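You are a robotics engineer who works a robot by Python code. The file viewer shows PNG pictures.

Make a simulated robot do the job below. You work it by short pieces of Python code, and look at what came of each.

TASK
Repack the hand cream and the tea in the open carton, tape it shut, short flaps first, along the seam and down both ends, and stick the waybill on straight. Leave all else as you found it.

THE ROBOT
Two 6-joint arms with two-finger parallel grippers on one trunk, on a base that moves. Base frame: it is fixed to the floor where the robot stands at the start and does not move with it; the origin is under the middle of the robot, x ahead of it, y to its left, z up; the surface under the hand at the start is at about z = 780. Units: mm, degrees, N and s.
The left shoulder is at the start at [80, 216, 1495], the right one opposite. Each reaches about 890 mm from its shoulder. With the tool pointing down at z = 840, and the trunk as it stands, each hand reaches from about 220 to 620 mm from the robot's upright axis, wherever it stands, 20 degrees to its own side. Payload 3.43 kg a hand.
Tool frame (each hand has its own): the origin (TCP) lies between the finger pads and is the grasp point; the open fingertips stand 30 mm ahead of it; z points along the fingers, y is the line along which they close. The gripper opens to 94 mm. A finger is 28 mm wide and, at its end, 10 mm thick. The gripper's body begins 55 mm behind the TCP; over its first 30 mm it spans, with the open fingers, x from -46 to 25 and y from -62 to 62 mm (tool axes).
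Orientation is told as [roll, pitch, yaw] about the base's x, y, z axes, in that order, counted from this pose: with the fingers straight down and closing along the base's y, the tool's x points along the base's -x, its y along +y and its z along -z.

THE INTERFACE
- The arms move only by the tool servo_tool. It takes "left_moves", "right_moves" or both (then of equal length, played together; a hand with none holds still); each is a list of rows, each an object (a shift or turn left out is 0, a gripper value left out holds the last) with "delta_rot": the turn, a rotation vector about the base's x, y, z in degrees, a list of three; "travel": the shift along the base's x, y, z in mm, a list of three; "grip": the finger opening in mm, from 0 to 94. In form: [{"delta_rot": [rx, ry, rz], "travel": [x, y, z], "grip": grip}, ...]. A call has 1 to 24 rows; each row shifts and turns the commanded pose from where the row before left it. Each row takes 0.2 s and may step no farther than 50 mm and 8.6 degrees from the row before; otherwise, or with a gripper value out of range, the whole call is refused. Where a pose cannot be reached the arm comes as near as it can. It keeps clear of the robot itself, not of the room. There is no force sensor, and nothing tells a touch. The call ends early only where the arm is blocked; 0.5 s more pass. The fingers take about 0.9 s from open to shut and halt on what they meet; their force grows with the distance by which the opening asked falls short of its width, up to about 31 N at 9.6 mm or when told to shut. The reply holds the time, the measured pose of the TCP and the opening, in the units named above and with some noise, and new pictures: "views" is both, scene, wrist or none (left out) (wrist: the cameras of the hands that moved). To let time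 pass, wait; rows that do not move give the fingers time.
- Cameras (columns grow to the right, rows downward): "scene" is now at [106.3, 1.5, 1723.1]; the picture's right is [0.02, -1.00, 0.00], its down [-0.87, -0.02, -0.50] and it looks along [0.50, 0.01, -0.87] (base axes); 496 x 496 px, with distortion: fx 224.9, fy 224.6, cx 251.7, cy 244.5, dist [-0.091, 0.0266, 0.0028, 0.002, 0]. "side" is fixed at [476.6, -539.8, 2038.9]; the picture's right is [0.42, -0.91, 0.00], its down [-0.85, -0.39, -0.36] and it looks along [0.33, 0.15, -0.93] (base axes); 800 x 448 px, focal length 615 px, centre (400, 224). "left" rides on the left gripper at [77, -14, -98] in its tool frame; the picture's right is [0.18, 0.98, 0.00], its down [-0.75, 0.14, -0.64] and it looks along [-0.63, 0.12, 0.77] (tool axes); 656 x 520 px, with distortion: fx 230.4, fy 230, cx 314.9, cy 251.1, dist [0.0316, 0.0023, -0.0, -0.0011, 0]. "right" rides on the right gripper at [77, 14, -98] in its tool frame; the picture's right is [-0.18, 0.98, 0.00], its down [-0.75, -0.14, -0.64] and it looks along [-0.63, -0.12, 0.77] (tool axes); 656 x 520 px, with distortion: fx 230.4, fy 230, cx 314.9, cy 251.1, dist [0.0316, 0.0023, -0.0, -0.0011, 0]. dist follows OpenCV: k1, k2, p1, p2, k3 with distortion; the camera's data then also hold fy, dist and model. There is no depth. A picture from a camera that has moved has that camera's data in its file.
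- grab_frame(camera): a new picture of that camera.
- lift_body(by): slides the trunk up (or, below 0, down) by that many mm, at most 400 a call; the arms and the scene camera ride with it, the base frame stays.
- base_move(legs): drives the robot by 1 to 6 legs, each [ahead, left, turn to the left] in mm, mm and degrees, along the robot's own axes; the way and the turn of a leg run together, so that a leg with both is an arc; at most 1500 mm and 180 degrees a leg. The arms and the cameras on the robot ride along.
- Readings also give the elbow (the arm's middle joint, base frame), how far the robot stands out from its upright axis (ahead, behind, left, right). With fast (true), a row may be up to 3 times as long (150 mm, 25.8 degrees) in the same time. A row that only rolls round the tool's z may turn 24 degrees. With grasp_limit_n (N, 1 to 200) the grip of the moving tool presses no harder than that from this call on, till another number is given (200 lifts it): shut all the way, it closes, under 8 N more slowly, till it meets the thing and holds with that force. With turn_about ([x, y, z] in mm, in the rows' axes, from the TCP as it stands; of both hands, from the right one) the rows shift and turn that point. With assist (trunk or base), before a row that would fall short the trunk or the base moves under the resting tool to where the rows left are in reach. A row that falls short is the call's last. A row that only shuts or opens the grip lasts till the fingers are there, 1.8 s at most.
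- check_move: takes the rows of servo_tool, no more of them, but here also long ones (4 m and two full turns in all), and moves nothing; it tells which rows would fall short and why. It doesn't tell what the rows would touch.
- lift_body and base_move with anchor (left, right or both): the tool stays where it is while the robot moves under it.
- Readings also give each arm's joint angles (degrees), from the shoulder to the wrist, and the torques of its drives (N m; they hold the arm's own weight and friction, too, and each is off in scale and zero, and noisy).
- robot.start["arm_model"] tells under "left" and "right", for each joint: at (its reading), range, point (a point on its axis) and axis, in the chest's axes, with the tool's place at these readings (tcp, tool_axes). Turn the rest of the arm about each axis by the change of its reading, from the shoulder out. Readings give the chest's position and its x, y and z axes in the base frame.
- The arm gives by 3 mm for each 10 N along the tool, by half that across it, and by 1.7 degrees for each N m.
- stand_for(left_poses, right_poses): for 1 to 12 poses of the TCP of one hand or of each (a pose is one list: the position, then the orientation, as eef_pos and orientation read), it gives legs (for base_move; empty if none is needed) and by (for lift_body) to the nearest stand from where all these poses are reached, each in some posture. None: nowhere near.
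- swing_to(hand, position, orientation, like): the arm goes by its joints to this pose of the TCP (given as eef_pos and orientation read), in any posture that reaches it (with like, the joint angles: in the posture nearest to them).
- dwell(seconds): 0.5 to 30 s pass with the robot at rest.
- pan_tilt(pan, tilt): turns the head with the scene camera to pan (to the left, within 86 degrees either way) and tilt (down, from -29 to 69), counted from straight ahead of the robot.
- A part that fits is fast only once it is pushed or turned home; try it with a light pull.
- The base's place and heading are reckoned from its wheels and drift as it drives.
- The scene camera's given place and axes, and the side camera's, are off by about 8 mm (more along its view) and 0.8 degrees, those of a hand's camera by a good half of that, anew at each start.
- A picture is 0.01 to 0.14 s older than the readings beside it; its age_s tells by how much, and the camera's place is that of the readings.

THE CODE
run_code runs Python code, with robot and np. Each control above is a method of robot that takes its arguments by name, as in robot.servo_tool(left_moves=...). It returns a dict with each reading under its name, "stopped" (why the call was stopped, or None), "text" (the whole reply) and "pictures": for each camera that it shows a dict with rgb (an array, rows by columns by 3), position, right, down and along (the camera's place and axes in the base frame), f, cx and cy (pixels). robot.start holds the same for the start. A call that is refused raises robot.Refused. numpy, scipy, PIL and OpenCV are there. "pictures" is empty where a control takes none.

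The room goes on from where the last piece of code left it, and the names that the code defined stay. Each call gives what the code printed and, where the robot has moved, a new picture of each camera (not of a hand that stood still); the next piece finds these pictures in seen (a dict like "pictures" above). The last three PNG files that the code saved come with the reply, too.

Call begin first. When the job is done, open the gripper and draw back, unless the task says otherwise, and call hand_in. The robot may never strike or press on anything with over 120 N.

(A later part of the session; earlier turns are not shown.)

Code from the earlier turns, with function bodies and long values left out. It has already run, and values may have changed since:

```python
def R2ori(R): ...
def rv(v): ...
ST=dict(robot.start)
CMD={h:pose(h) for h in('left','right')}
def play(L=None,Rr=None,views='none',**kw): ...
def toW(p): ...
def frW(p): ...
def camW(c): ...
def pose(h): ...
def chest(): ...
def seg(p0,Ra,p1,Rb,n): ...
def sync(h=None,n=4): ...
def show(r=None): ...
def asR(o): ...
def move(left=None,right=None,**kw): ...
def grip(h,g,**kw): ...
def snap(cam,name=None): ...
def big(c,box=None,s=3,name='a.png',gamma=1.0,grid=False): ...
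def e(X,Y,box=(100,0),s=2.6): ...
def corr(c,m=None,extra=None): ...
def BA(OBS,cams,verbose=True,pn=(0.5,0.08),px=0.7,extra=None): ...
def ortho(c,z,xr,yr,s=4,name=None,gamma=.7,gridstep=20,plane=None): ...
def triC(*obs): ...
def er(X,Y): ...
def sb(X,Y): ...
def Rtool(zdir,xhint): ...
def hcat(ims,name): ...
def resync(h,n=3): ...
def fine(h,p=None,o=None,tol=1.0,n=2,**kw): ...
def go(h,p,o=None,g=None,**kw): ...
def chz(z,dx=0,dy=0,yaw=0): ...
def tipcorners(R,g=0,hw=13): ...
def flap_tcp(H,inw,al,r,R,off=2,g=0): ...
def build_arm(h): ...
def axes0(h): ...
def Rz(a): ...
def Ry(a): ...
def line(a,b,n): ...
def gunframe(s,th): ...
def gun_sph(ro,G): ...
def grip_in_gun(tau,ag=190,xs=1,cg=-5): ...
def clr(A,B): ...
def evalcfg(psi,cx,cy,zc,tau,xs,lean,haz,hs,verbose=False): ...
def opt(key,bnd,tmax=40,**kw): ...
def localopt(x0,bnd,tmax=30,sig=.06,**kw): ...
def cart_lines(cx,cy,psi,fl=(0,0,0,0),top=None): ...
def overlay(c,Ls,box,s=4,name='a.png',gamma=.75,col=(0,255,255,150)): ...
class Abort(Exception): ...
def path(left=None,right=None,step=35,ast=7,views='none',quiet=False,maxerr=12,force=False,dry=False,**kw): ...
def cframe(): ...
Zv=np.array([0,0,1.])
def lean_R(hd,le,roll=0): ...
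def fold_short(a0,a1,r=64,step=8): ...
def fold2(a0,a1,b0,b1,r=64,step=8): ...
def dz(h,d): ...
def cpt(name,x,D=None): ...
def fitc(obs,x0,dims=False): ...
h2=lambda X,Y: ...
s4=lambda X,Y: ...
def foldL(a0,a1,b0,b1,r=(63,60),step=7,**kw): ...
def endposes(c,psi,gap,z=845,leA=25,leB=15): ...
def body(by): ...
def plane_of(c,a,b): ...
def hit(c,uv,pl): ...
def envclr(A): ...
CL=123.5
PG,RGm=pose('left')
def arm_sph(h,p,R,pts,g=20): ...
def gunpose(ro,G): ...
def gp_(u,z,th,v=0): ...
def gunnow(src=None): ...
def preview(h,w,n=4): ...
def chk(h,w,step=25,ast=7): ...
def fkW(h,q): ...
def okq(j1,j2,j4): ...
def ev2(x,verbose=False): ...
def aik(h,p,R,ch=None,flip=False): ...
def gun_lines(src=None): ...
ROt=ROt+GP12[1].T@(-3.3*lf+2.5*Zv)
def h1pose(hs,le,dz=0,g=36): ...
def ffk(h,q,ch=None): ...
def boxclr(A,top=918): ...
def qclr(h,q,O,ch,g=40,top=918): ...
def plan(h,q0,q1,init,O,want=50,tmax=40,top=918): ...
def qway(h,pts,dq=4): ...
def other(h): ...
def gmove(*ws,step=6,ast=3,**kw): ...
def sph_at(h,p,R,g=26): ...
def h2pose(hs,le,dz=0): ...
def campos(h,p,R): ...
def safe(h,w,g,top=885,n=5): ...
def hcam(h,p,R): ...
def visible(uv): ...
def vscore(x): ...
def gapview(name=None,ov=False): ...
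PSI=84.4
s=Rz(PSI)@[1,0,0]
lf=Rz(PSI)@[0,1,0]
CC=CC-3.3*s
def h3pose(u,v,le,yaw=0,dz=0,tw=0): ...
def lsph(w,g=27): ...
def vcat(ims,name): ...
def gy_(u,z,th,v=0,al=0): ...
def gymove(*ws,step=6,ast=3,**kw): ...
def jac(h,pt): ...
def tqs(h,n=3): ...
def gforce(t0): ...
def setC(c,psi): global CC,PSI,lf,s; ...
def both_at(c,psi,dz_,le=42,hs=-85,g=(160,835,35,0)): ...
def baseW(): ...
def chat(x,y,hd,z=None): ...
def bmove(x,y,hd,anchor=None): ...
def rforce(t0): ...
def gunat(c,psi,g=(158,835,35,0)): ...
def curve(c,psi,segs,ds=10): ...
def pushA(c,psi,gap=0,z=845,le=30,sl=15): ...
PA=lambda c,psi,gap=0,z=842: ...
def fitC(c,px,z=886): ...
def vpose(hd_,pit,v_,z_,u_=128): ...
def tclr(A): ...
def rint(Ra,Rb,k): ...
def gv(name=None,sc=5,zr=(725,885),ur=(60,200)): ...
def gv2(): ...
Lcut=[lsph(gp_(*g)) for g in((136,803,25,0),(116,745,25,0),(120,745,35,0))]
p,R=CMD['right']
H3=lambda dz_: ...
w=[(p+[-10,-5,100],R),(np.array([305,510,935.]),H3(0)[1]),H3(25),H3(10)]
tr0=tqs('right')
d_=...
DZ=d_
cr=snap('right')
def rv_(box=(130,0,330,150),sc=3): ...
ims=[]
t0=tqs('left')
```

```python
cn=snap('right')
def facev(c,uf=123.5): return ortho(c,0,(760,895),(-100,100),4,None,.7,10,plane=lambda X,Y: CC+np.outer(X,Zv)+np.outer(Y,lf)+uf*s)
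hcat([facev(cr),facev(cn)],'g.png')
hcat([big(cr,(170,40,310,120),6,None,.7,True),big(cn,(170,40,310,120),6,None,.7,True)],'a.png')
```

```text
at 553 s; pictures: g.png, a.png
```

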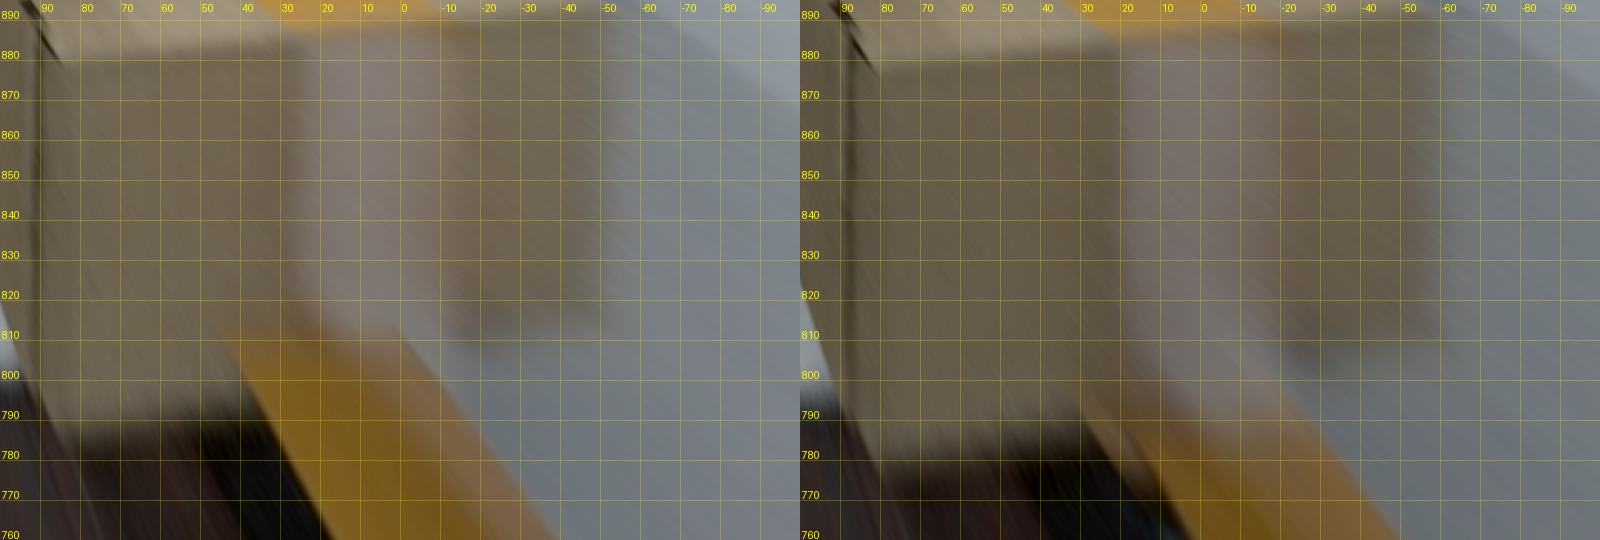

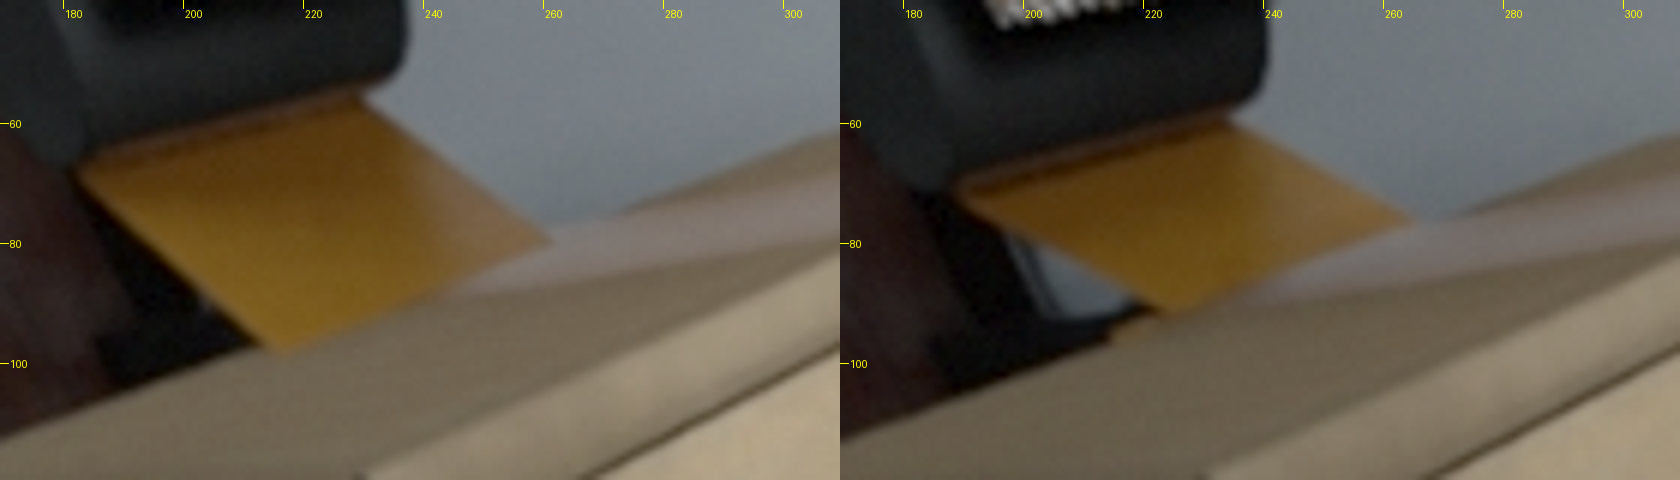

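```python
ims=[]
gmove((144,755,25,3),(136,746,25,3),step=5); t0=tqs('left'); ims.append(rv_((150,20,310,140),3.5))
for u_ in(126,120,116,113):
    gmove((u_,746,25,3),step=2); gforce(t0)
ims.append(rv_((150,20,310,140),3.5))
gmove((130,746,25,3),(152,755,25,3),step=5); ims.append(rv_((150,20,310,140),3.5))
hcat(ims,'g.png')
```

```text
[136 746  25   3] -> [135.1   1.7 745.5  24.9   0.1  -0.1] open 26.3 tq [0.55, 11.25, -1.01, 9.2, -0.77, -1.31, 0.36]
[126 746  25   3] -> [126.3   1.  746.2  24.9   0.1  -0. ] open 26.3 tq [0.49, 11.44, -1.08, 8.74, -0.74, -1.31, 0.32]
   F(u,v,z) [0.2 0.9 0.9] M about v -0.06
[120 746  25   3] -> [120.4   1.8 747.1  24.9   0.1  -0.1] open 26.3 tq [0.42, 11.71, -1.05, 8.76, -0.73, -1.35, 0.33]
   F(u,v,z) [0.4 1.5 1.1] M about v -0.08
[116 746  25   3] -> [116.    1.8 747.2  24.7   0.1   0. ] open 26.3 tq [0.56, 11.12, -1.04, 9.21, -0.86, -1.33, 0.34]
   F(u,v,z) [-0.1 -0.6 -0.5] M about v 0.08
[113 746  25   3] -> [113.1   0.9 746.1  24.7   0.1   0. ] open 26.3 tq [0.45, 11.75, -1.05, 8.75, -0.8, -1.31, 0.32]
   F(u,v,z) [0.5 1.3 0.9] M about v -0.02
[152 755  25   3] -> [152.3   1.8 754.3  24.8   0.   -0.1] open 26.3 tq [0.59, 10.64, -1.02, 8.88, -0.68, -1.45, 0.37]
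at 560 s; pictures: scene, left, side, g.png
```

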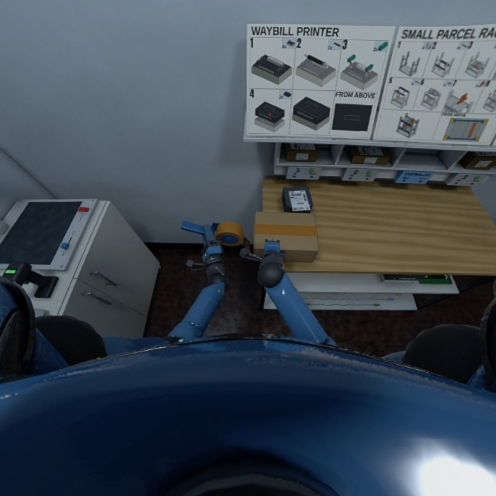

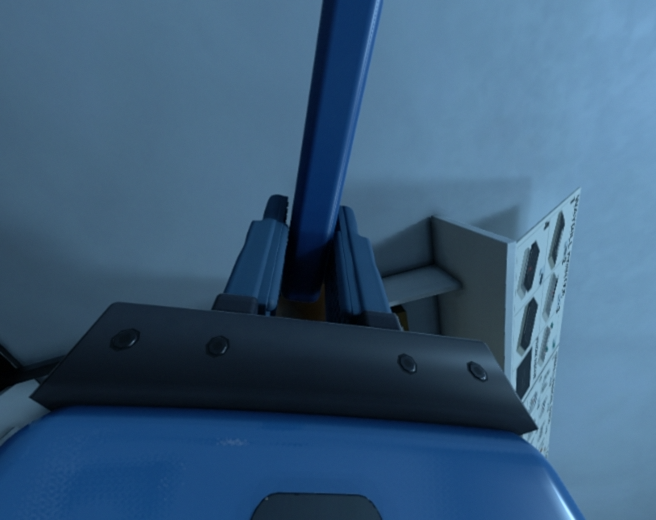

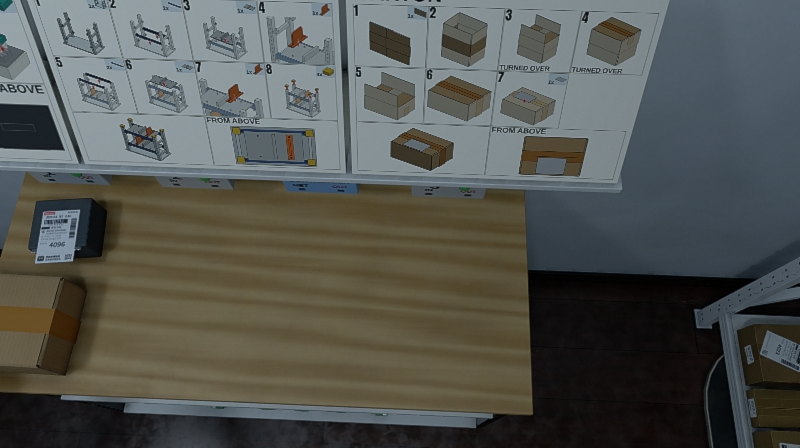

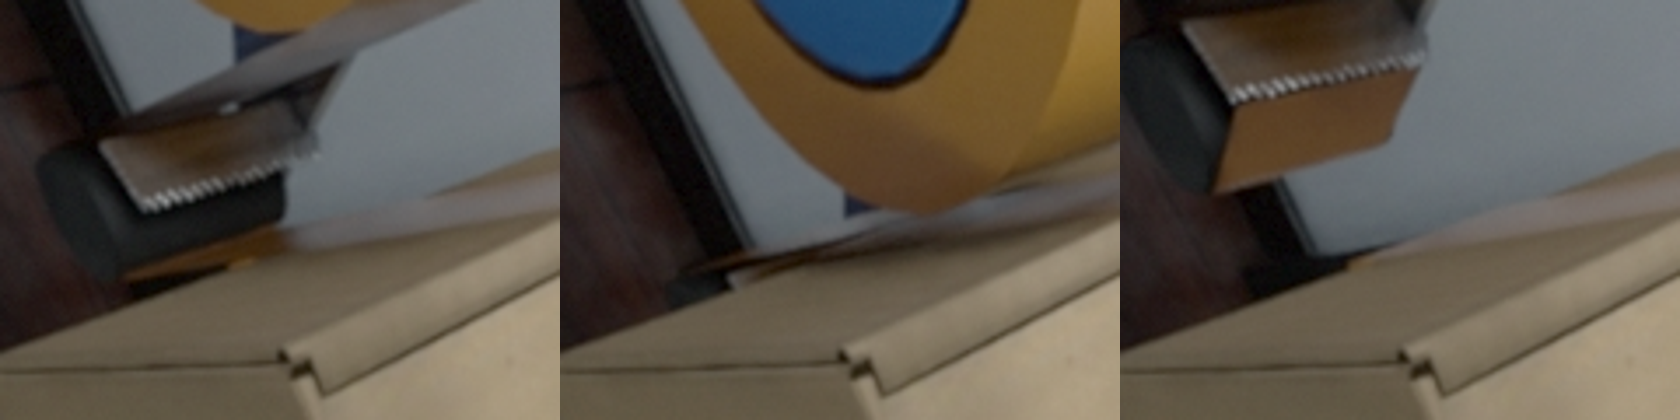

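```python
gmove((190,790,25,3),(260,900,30,3),step=15)
path(right=[H3(20)],step=8,quiet=True)
# look at face B from the near-left
vp=vpose(-5,25,230,880,215); q,m,pts=aik('right',*vp); A=arm_sph('right',*vp,pts,0); print(vp[0],q.round(),m,tclr(A),boxclr(A[9:],889))
w=[(H3(40)[0]+[-70,10,0],H3(0)[1]),vp]; m=safe('right',w,0,top=889); print(chk('right',w)['text'][:200])
```

```text
[260 900  30   3] -> [259.4   0.6 902.9  29.8   0.6   0. ] open 26.3 tq [0.8, 9.29, -1.08, 10.55, -0.26, -0.83, 0.36]
[335.5 572.2 847.6] [-55.  -8.   0.  93. -64. -61. 154.] 0.1511028158574348 51.242584929671494 25.87538568322305
clear: arm,env,carton,table,joint*5,sing [ 95.3 302.4  17.6  38.3   0.8 151.6]
every row is in reach
at 565 s; pictures: scene, right, left, side
```

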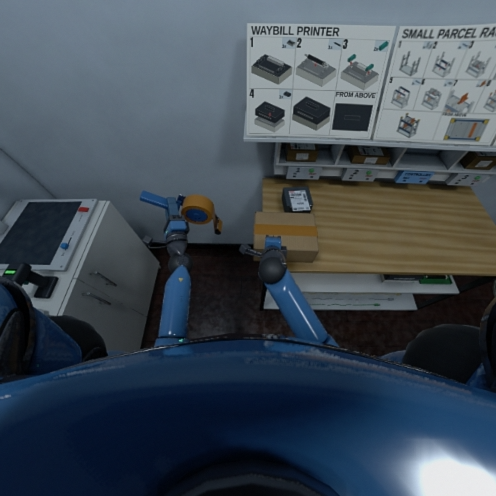

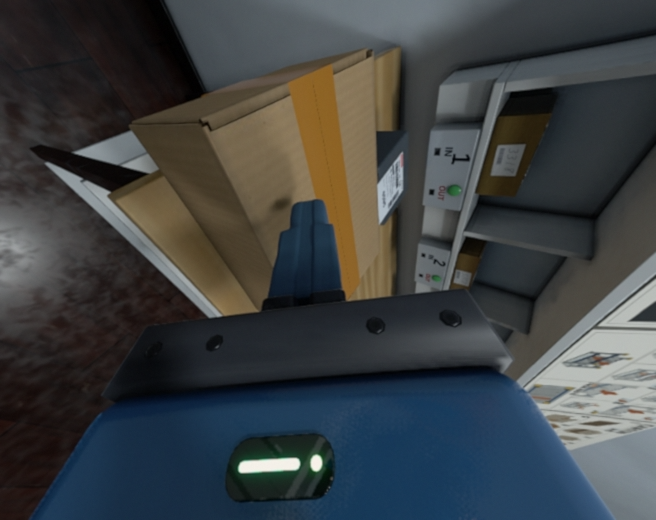

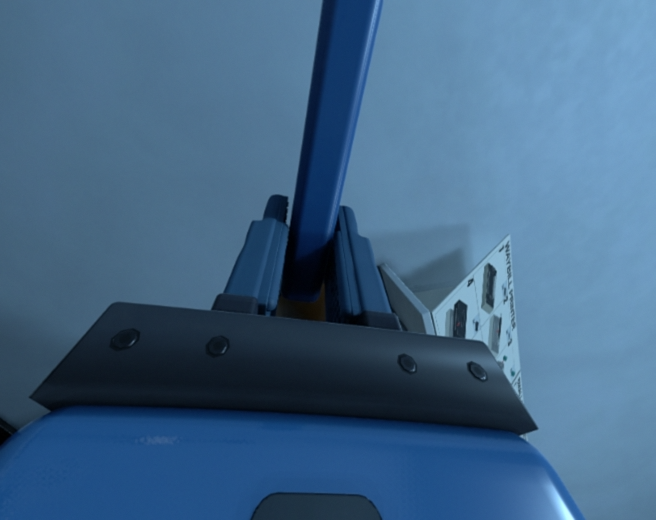

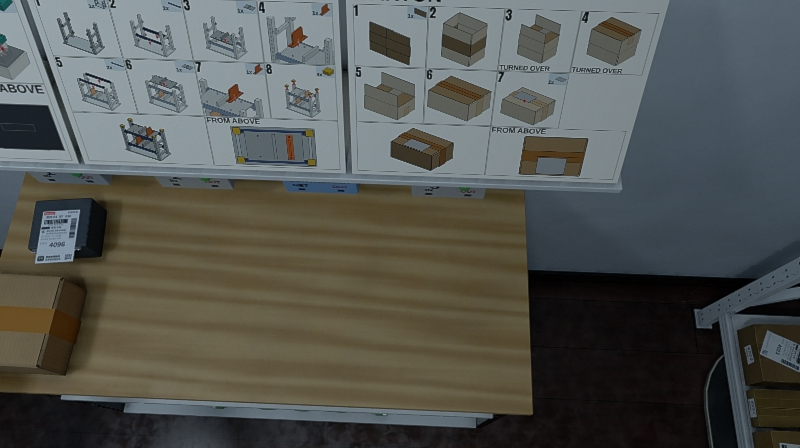

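```python
path(right=[(H3(45)[0]+[-60,0,0],H3(0)[1])],step=15,quiet=True)
bmove(-100,670,0)
vp=vpose(-5,22,225,850,225); q,m,pts=aik('right',*vp); A=arm_sph('right',*vp,pts,0); print(vp[0],q.round(),m,tclr(A),boxclr(A[9:],889))
w=[(vp[0]+[-15,10,40],vp[1]),vp]; m=safe('right',w,0,top=889)
if min(m[0],m[2],m[4])>10 and tclr(A)>15:
    path(right=w,step=20,ast=6); cr=snap('right','fB')
    im=ortho(cr,0,(755,900),(-100,100),5,'g.png',.6,10,plane=lambda X,Y: CC+np.outer(X,Zv)+np.outer(Y,lf)+123.5*s); big(cr,None,2,'r.png',.7,True)
```

```text
base [-96.4 668.5   0.2] None [('left', array([  6.2, 109.1,  -0.5])), ('right', array([  4.2, 105.4,   1.9]))]
[342.3 582.  823. ] [-40. -18.   0.  95. -72. -44. 158.] 13.533503809634368 42.43199092897839 22.708408253334213
clear: arm,env,carton,table,joint*5,sing [145.  335.8  22.7  12.8  51.4 101.6]
at 570 s; pictures: scene, right, left, side, g.png, r.png
```

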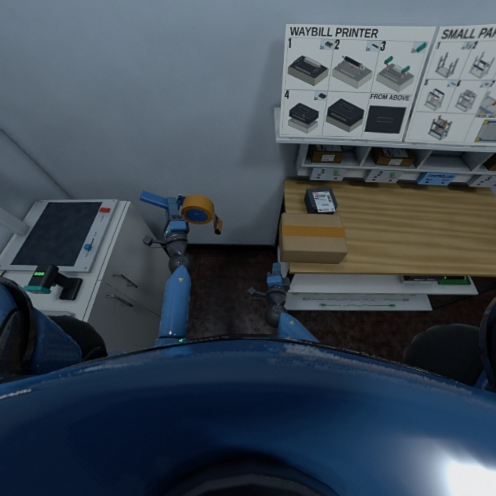

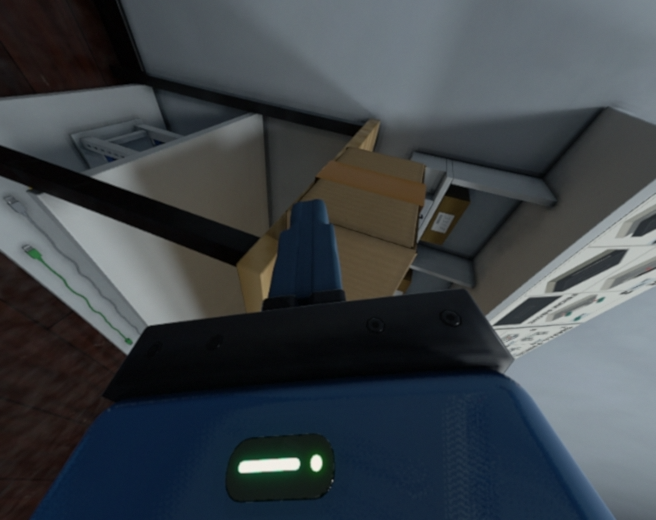

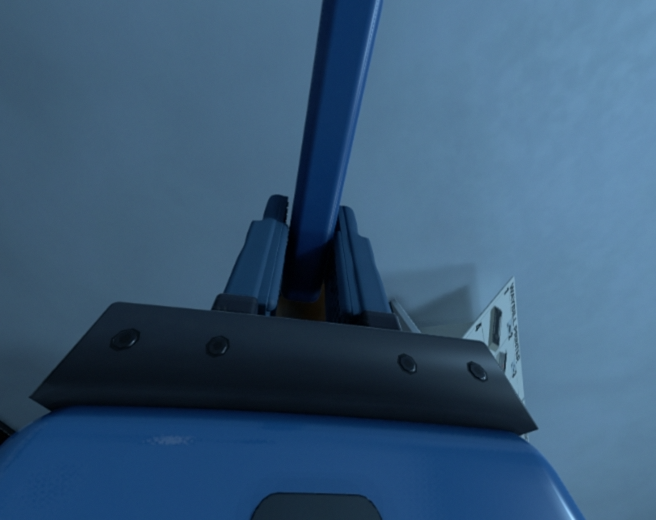

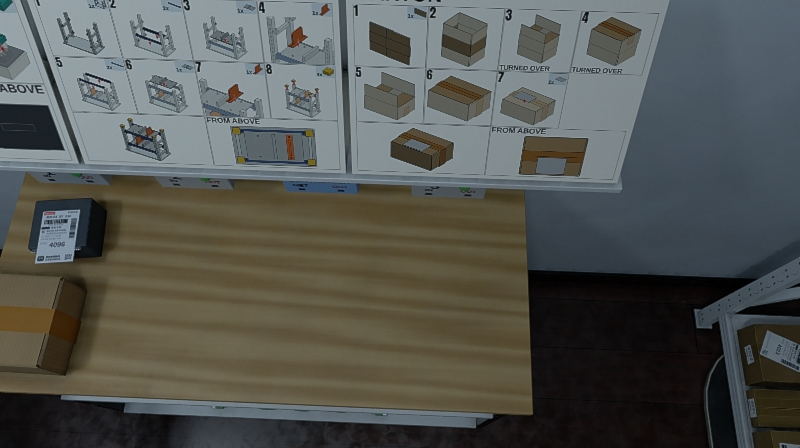

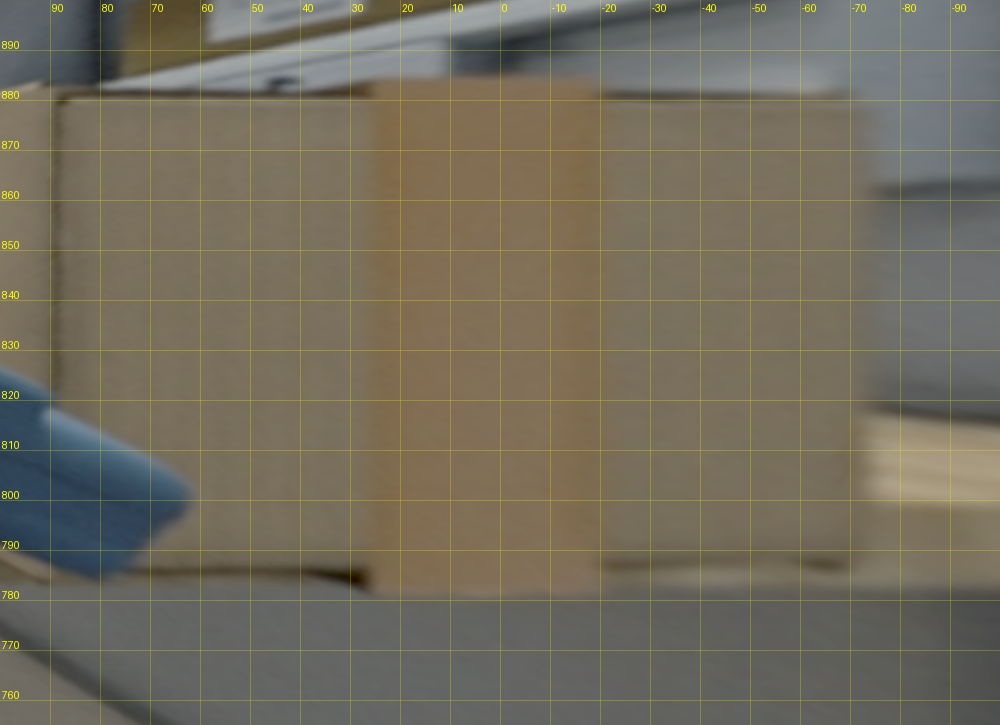

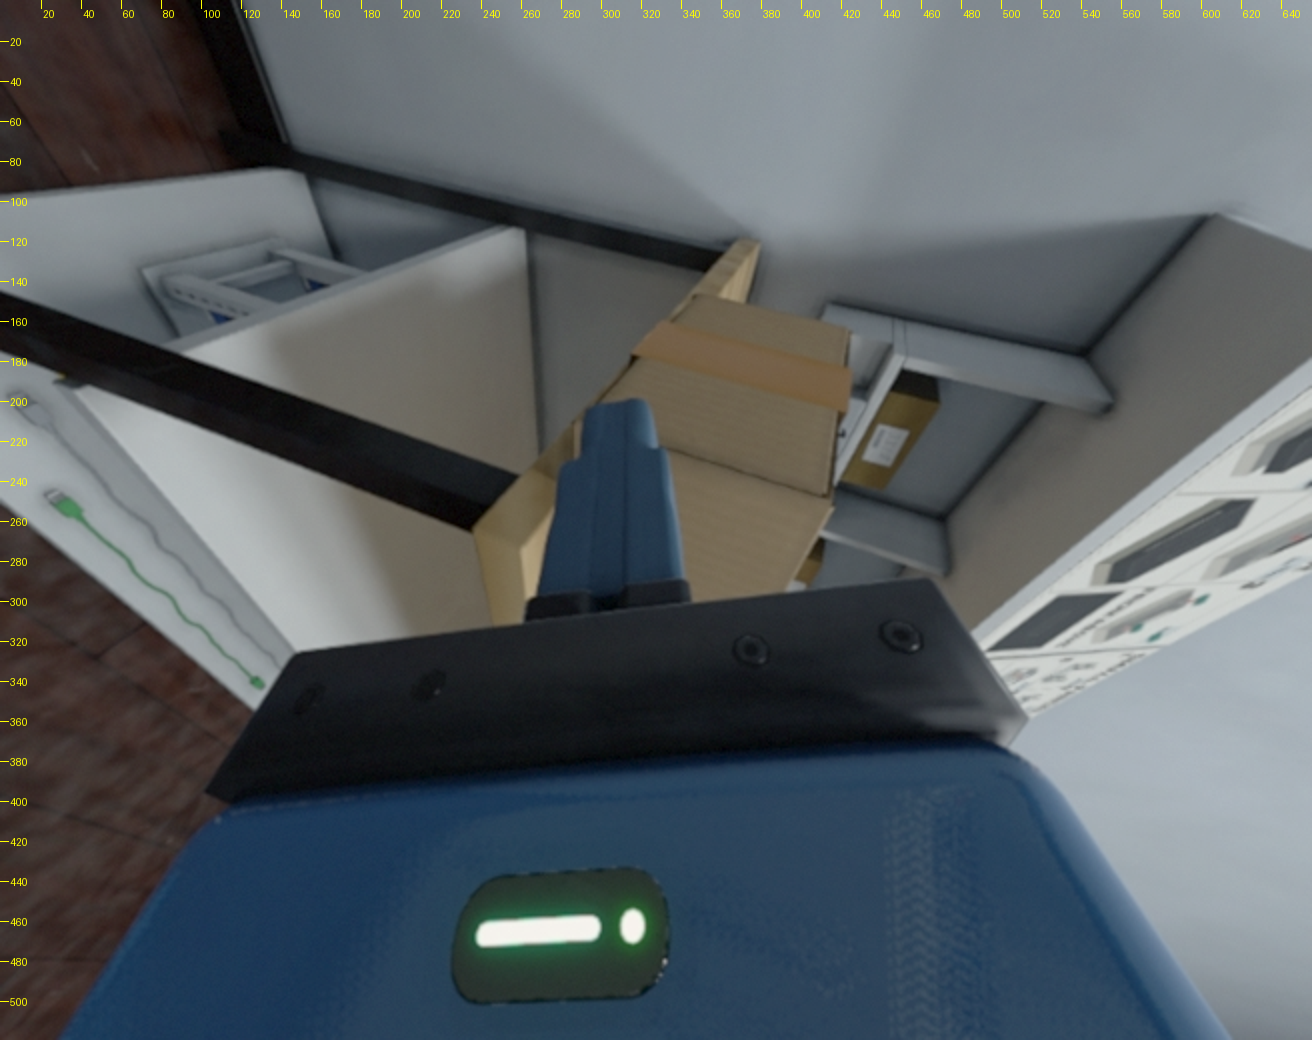

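```python
best=None
for hd_ in(0,5,10,15):
    for pit in(20,28,35):
        vp=vpose(hd_,pit,255,758,175); q,m,pts=aik('right',*vp); A=arm_sph('right',*vp,pts,0); print(hd_,pit,vp[0].round(),q.round(),round(m),round(tclr(A)))
```

```text
0 20 [320. 540. 735.] [ -31.  -18.    0.   75. -108.  -30. -166.] 6 0
0 28 [315. 540. 720.] [-30. -19.   0.  78. -88. -26. 176.] -4 3
0 35 [309. 540. 708.] [-28. -19.   0.  80. -68. -25. 157.] 15 7
5 20 [327. 549. 735.] [ -27.  -18.    0.   75. -117.  -24. -161.] 11 4
5 28 [322. 548. 720.] [-26. -18.   0.  78. -92. -19. 175.] -3 6
5 35 [316. 548. 708.] [-26. -18.   0.  80. -64. -19. 149.] 23 10
10 20 [332. 558. 735.] [ -24.  -17.    0.   74. -132.  -18. -150.] 22 14
10 28 [327. 557. 720.] [-23. -18.   0.  77. -97. -12. 177.] -5 13
10 35 [321. 556. 708.] [-23. -18.   0.  79. -55. -13. 136.] 32 15
15 20 [337. 568. 735.] [ -21.  -16.    0.   74. -156.  -14. -130.] 8 24
15 28 [332. 566. 720.] [ -21.  -17.    0.   77. -111.   -5. -174.] -2 23
15 35 [326. 564. 708.] [-20. -17.   0.  79. -32.  -8. 109.] 35 22
at 570 s; pictures: none, as the robot has not moved
```

```python
vp=vpose(5,38,270,760,190); q,m,pts=aik('right',*vp); A=arm_sph('right',*vp,pts,0); print(vp[0].round(),q.round(),round(m),round(tclr(A)))
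w=[(np.array([305,580,815.]),vp[1]),vp]; m_=safe('right',w,0,top=889)
if m_[4]>10 and tclr(A)>22:
    path(right=w,step=15,ast=6); cr=snap('right','fB2'); big(cr,(340,80,600,300),4.5,'r.png',.6,True)
```

```text
[297. 562. 705.] [-31. -19.   0.  82. -58. -25. 147.] 24 33
clear: arm,env,carton,table,joint*5,sing [ 200.5  373.8   29.5 -106.5   77.4   43.9]
at 573 s; pictures: scene, right, side, r.png
```

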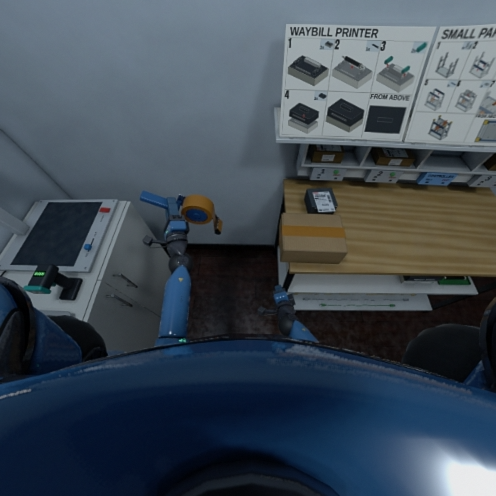

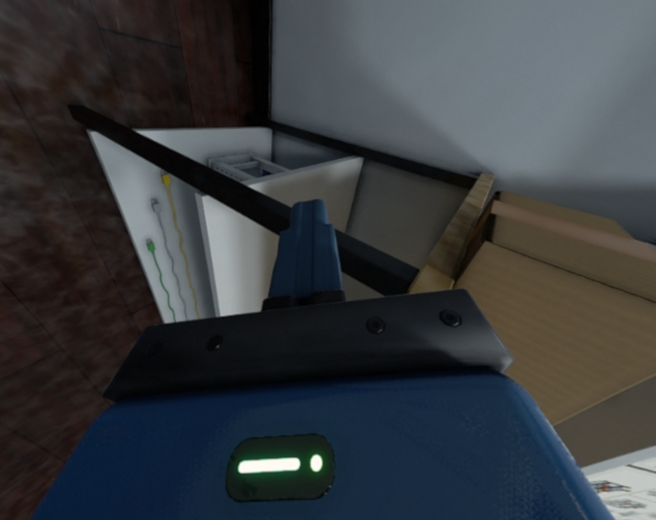

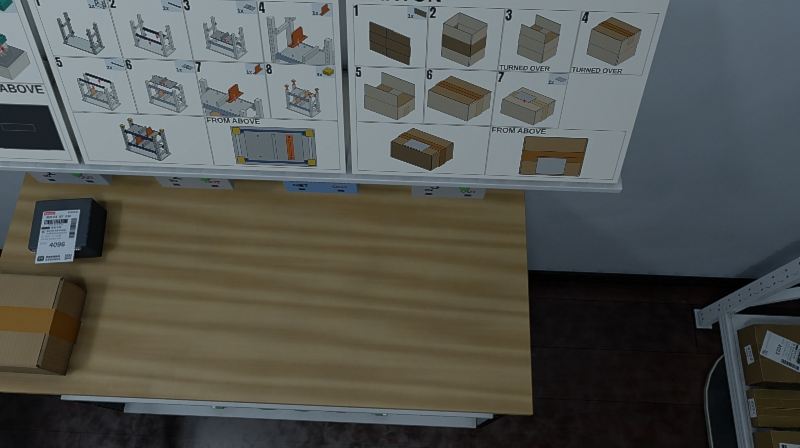

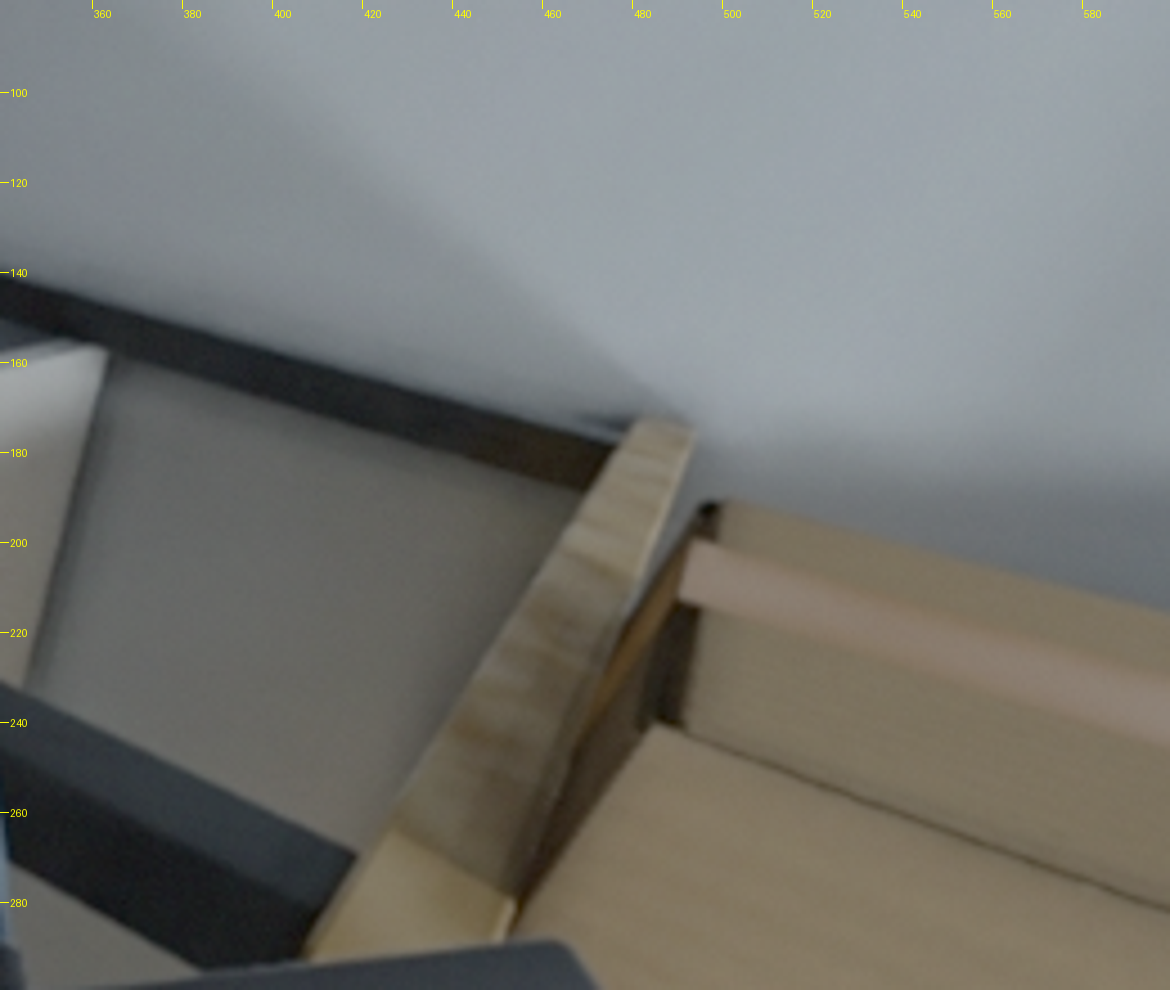

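```python
def pushB(c,psi,gap=0,z=842,le=12,sl=12):
    s_=Rz(psi)@[1,0,0]; Rb=rv(-s_*sl)@lean_R(-s_,le); return (flap_tcp(np.array([c[0],c[1],z])+CL*s_,-s_,0,0,Rb,gap,88),Rb)
print(pushB(CC,PSI)[1].round(2))
for b,ys in(((-96,668,0),(440,330,210)),((-96,420,0),(210,100,-20))):
  for le_,sl_ in((10,12),(10,20),(18,20)):
    out=[]
    for y_ in ys:
        q,m,_=aik('right',*pushB((478,y_),90,0,842,le_,sl_),chat(*b)); out.append((q.round(),round(m)))
    print(b,le_,sl_,*out)
p,R=pushB(CC,PSI,25,842,10,18); q,m,pts=aik('right',p,R); print(clr(arm_sph('right',p,R,pts,88)[3:],other('right')))
```

```text
[[ 0.1  1.   0.2]
 [ 1.  -0.  -0.2]
 [-0.2  0.2 -1. ]]
(-96, 668, 0) 10 12 (array([-20.,  20.,   0.,  83., -14., -94., 109.]), 21) (array([ -7.,  16.,   0.,  89., -11., -94.,  96.]), 21) (array([  8.,  16.,   0.,  88.,  -8., -91.,  82.]), 24)
(-96, 668, 0) 10 20 (array([-22.,  15.,   0.,  88., -17., -88., 112.]), 27) (array([ -8.,  10.,   0.,  94., -13., -86.,  98.]), 29) (array([  9.,  11.,   0.,  94.,  -7., -83.,  82.]), 32)
(-96, 668, 0) 18 20 (array([-25.,  17.,   0.,  83., -25., -90., 116.]), 25) (array([-12.,  12.,   0.,  91., -22., -87., 103.]), 28) (array([  5.,  10.,   0.,  93., -17., -82.,  88.]), 33)
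(-96, 420, 0) 10 12 (array([-22.,  21.,   0.,  81., -14., -94., 111.]), 21) (array([ -9.,  16.,   0.,  88., -12., -94.,  98.]), 21) (array([  6.,  15.,   0.,  89.,  -9., -91.,  84.]), 24)
(-96, 420, 0) 10 20 (array([-24.,  16.,   0.,  87., -17., -88., 114.]), 27) (array([-10.,  11.,   0.,  94., -13., -86., 100.]), 29) (array([  6.,  10.,   0.,  94.,  -8., -84.,  85.]), 31)
(-96, 420, 0) 18 20 (array([-27.,  19.,   0.,  81., -25., -91., 118.]), 24) (array([-14.,  12.,   0.,  90., -22., -88., 105.]), 27) (array([  2.,  10.,   0.,  93., -17., -83.,  90.]), 32)
84.68441999651336
at 573 s; pictures: none, as the robot has not moved
```

```python
PB=lambda c,psi,gap=0,z=845: pushB(c,psi,gap,z,12,16)
p,R=CMD['left']; path(left=[(p+[0,10,35],R)],step=15,quiet=True)
R0_=CMD['right'][1]
w=[(np.array([300,585,820.]),R0_),(np.array([330,610,945.]),rint(R0_,PB(CC,PSI)[1],.5),88),PB(CC,PSI,40,935),PB(CC,PSI,25)]
m_=safe('right',w,88,top=889); print(chk('right',w)['text'][:200])
if min(m_[0],m_[2],m_[4])>8:
    path(right=w,step=22,ast=6); path(right=[PB(CC,PSI,3)],step=6,quiet=True)
    seq=curve(CC,PSI+180,[(100,0)]); path(right=[PB(c_,PSI) for c_,p_ in seq],step=10,quiet=True)
    cs=snap('side'); overlay(cs,cart_lines(*seq[-1][0],PSI,None,885),(0,190,300,420),3.5); show()
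```

```text
clear: arm,env,carton,table,joint*5,sing [  81.9  151.5   26.6 -117.    43.4   53.8]
every row is in reach
left [ 472.3  967.9 1059.3] [102.   27.9 -67.1] open 26.3 q [  4.4  -9.2   0.  109.4 -92.8 -12.5 -27.9] dev [-0.5 -0.1  1.1]
right [469.4 482.8 872.9] [ 16.5 -11.3 -93.7] open 87.6 q [ -9.5  13.3   0.   91.3 -14.5 -90.7  99.8] dev [-1.1 -1.1 -0.3]
chest [ -97.4  669.1 1364.8] t 583.6 stopped None
at 584 s; pictures: scene, right, left, side, a.png
```

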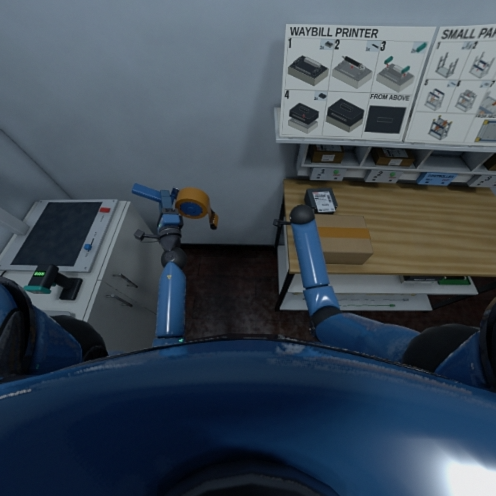

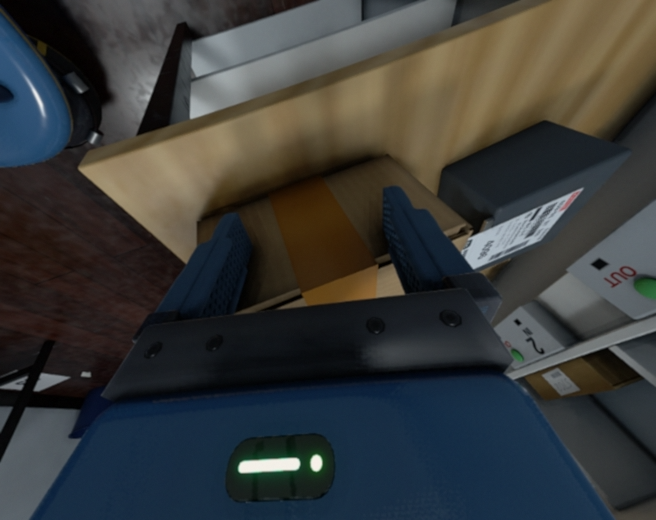

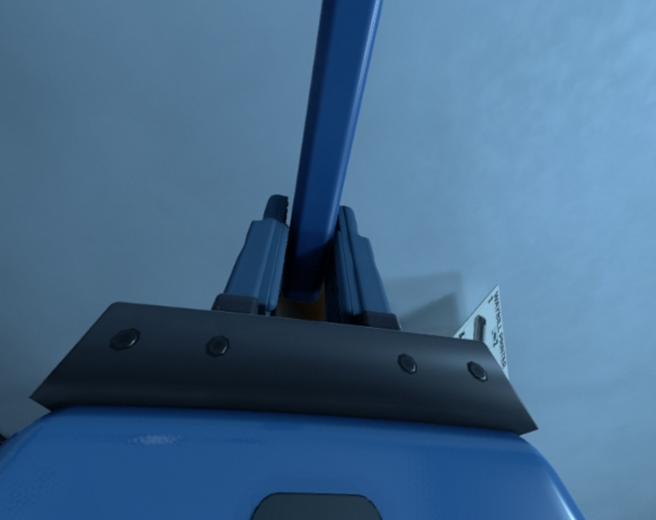

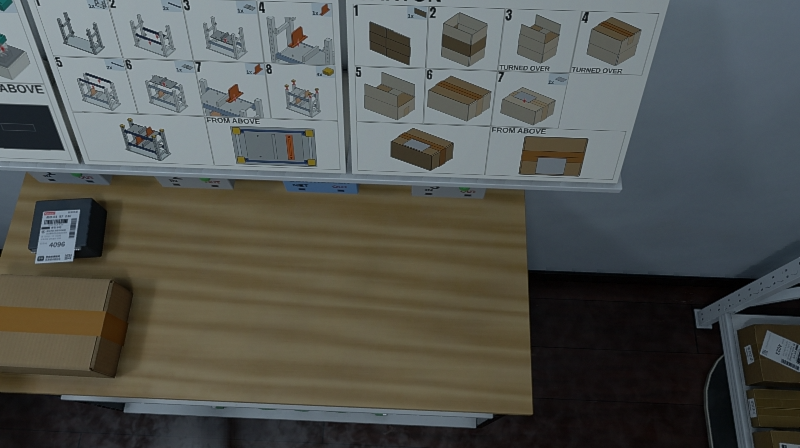

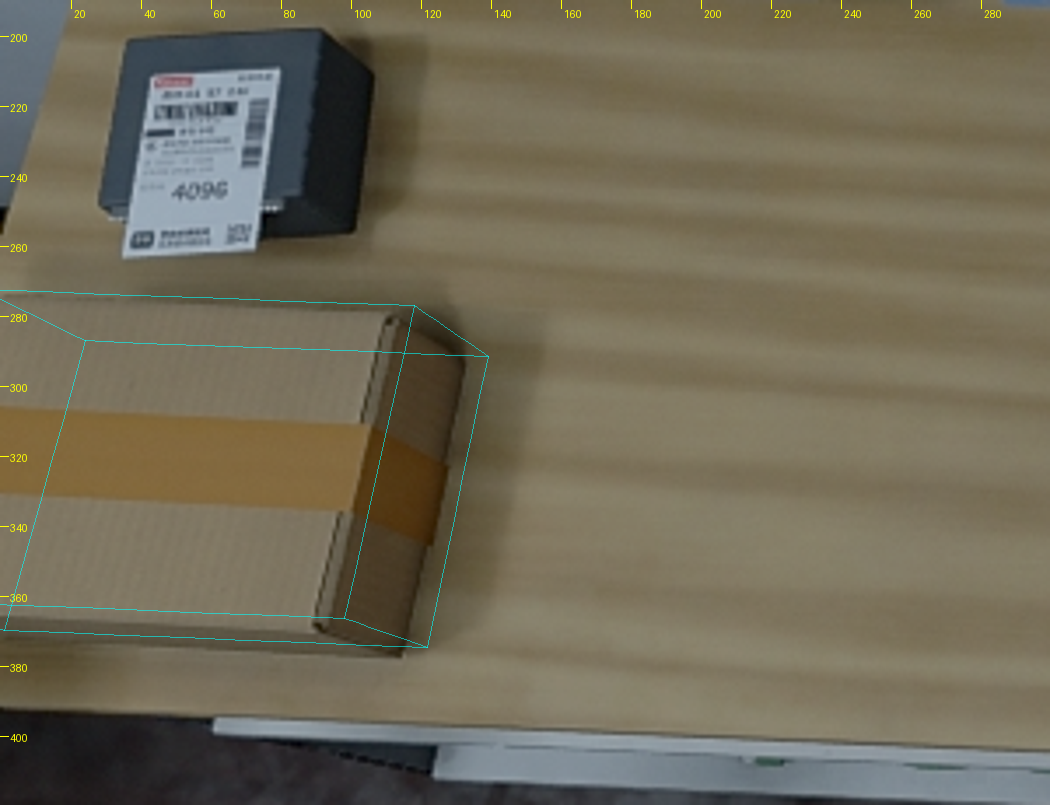

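```python
setC(seq[-1][0],PSI)
seq=curve(CC,PSI+180,[(130,0)]); path(right=[PB(c_,PSI) for c_,p_ in seq],step=12,quiet=True); setC(seq[-1][0],PSI)
path(right=[PB(CC,PSI,10)],step=8,quiet=True)
bmove(-100,410,0,'right')
seq=curve(CC,PSI+180,[(240,0)],12); path(right=[PB(c_,PSI) for c_,p_ in seq],step=12.5,quiet=True); setC(seq[-1][0],PSI)
path(right=[PB(CC,PSI,20)],step=8,quiet=True)
cs=snap('side'); overlay(cs,cart_lines(CC[0],CC[1],PSI,None,885),(0,190,400,420),3); show(); print(CC)
```

```text
base [-101.4  410.5    0.3] None [('left', array([  -5.8, -258.4,    1.2])), ('right', array([-0.4,  0.1, -0.8]))]
left [ 467.   709.3 1059.5] [102.   27.9 -67.1] open 26.3 q [  4.4  -9.2   0.  109.4 -92.8 -12.5 -27.9] dev [ 0.1 -0.4  0.1]
right [466.5 133.1 872.6] [ 16.4 -11.5 -93.9] open 87.6 q [  2.4  12.9   0.   92.  -11.5 -88.4  88.5] dev [-2.2 -0.8 -0.6]
chest [-100.6  409.5 1365.5] t 599.1 stopped None
[476.  -28.6   0. ]
at 599 s; pictures: scene, right, left, side, a.png
```

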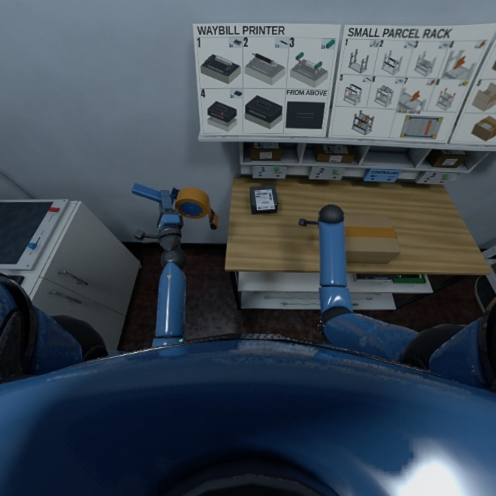

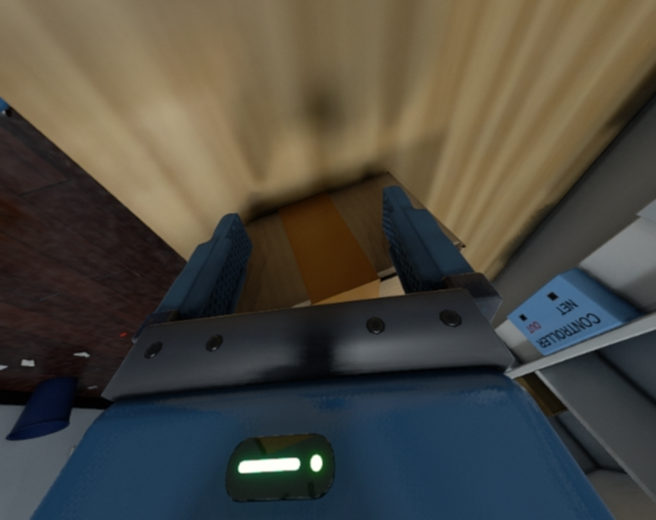

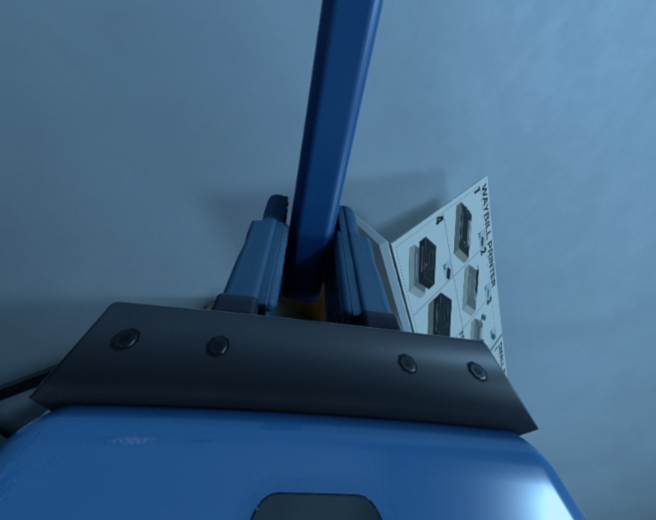

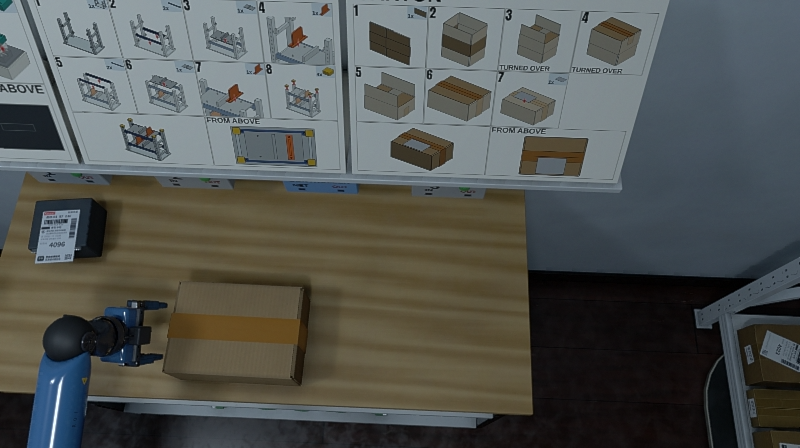

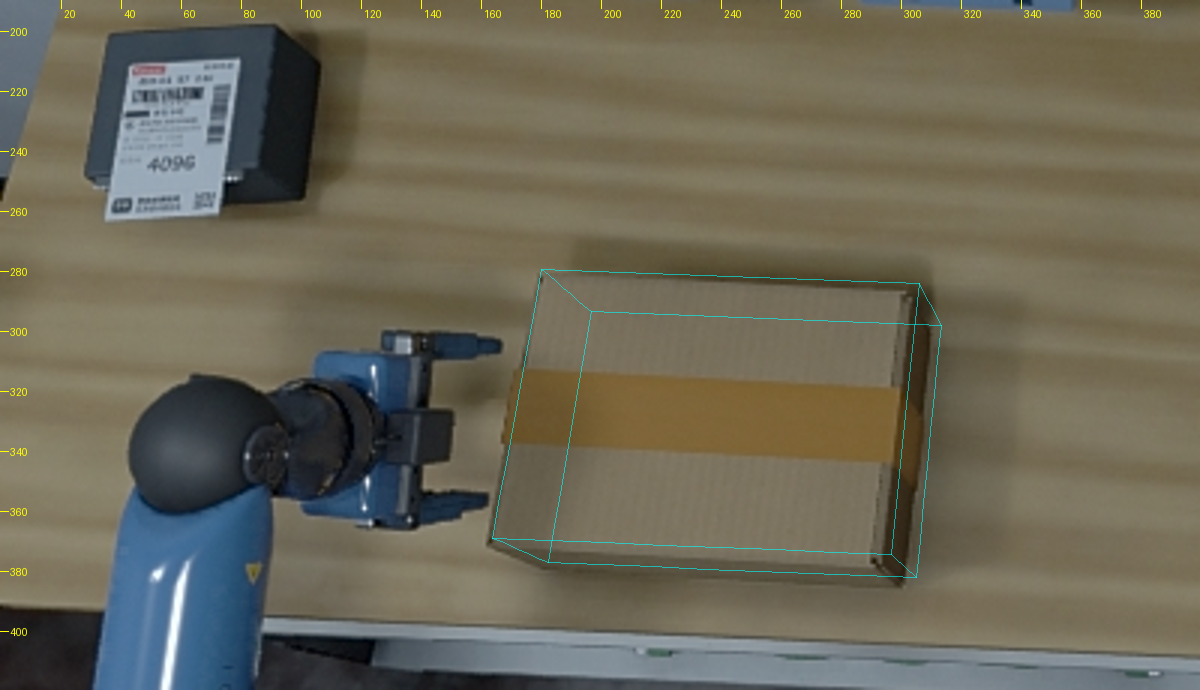

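```python
setC((473,-25),89.4)
p,R=CMD['right']; path(right=[(p+[0,10,60],R),(p+[-30,0,115],R,20)],step=25)
print(PG,R2ori(RGm),ROt,ST['trunk travel left (down, up)'])
pl,Rl=CMD['left']
for b in((-50,60,0),(-50,110,0),(-20,60,0),(-20,110,0)):
  for z_ in(1365,1400,1440):
    C_=chat(*b,z_); p0=pl+np.array([b[0]+100.6,b[1]-409.5,z_-1365.5]); out=[]
    for p_,R_ in((p0,Rl),(np.array([480,350,1040.]),rint(Rl,RGm,.25)),(np.array([475,350,1020.]),rint(Rl,RGm,.5)),(PG+[0,0,135],RGm),(PG,RGm)):
        q,m,_=aik('left',p_,R_,C_); out.append((q[4:].round(),round(m)))
    print(b,z_,*out)
```

```text
[469.9 354.4 819.2] [  0.4  20.1 -89.5] [-181.8  -32.7  -55.1] [-697.0, 143.0]
(-50, 60, 0) 1365 (array([-93., -12., -28.]), 37) (array([-38., -41., -84.]), 23) (array([-29., -73., -96.]), 21) (array([ -22., -116., -101.]), -1) (array([-20., -94., -92.]), 21)
(-50, 60, 0) 1400 (array([-93., -12., -28.]), 37) (array([-43., -36., -77.]), 29) (array([-30., -68., -92.]), 26) (array([ -21., -110.,  -99.]), 5) (array([-20., -88., -90.]), 27)
(-50, 60, 0) 1440 (array([-93., -12., -28.]), 37) (array([-52., -31., -68.]), 36) (array([-32., -61., -88.]), 32) (array([ -21., -104.,  -96.]), 11) (array([-20., -80., -87.]), 35)
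(-50, 110, 0) 1365 (array([-93., -12., -28.]), 37) (array([-49., -48., -74.]), 24) (array([-36., -78., -89.]), 22) (array([ -23., -118.,  -95.]), -3) (array([-20., -96., -86.]), 19)
(-50, 110, 0) 1400 (array([-93., -12., -28.]), 37) (array([-54., -44., -67.]), 29) (array([-37., -72., -85.]), 27) (array([ -22., -112.,  -92.]), 3) (array([-20., -90., -84.]), 25)
(-50, 110, 0) 1440 (array([-93., -12., -28.]), 37) (array([-61., -40., -58.]), 36) (array([-38., -66., -80.]), 33) (array([ -21., -106.,  -90.]), 9) (array([-20., -83., -81.]), 32)
(-20, 60, 0) 1365 (array([-93., -12., -28.]), 37) (array([-39., -40., -83.]), 19) (array([-29., -74., -95.]), 17) (array([ -23., -117., -102.]), -2) (array([-20., -96., -93.]), 19)
(-20, 60, 0) 1400 (array([-93., -12., -28.]), 37) (array([-45., -35., -76.]), 25) (array([-30., -68., -92.]), 21) (array([ -22., -112.,  -99.]), 3) (array([-20., -90., -91.]), 25)
(-20, 60, 0) 1440 (array([-93., -12., -28.]), 37) (array([-53., -31., -66.]), 32) (array([-32., -61., -87.]), 27) (array([ -21., -105.,  -97.]), 10) (array([-20., -82., -88.]), 33)
(-20, 110, 0) 1365 (array([-93., -12., -28.]), 37) (array([-51., -48., -72.]), 20) (array([-36., -78., -88.]), 18) (array([ -23., -120.,  -95.]), -5) (array([-20., -98., -86.]), 17)
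(-20, 110, 0) 1400 (array([-93., -12., -28.]), 37) (array([-56., -44., -65.]), 26) (array([-38., -73., -84.]), 22) (array([ -22., -114.,  -93.]), 1) (array([-20., -92., -84.]), 23)
(-20, 110, 0) 1440 (array([-93., -12., -28.]), 37) (array([-63., -41., -56.]), 32) (array([-39., -67., -79.]), 28) (array([ -21., -108.,  -90.]), 7) (array([-20., -85., -81.]), 30)
at 601 s; pictures: scene, right, side
```

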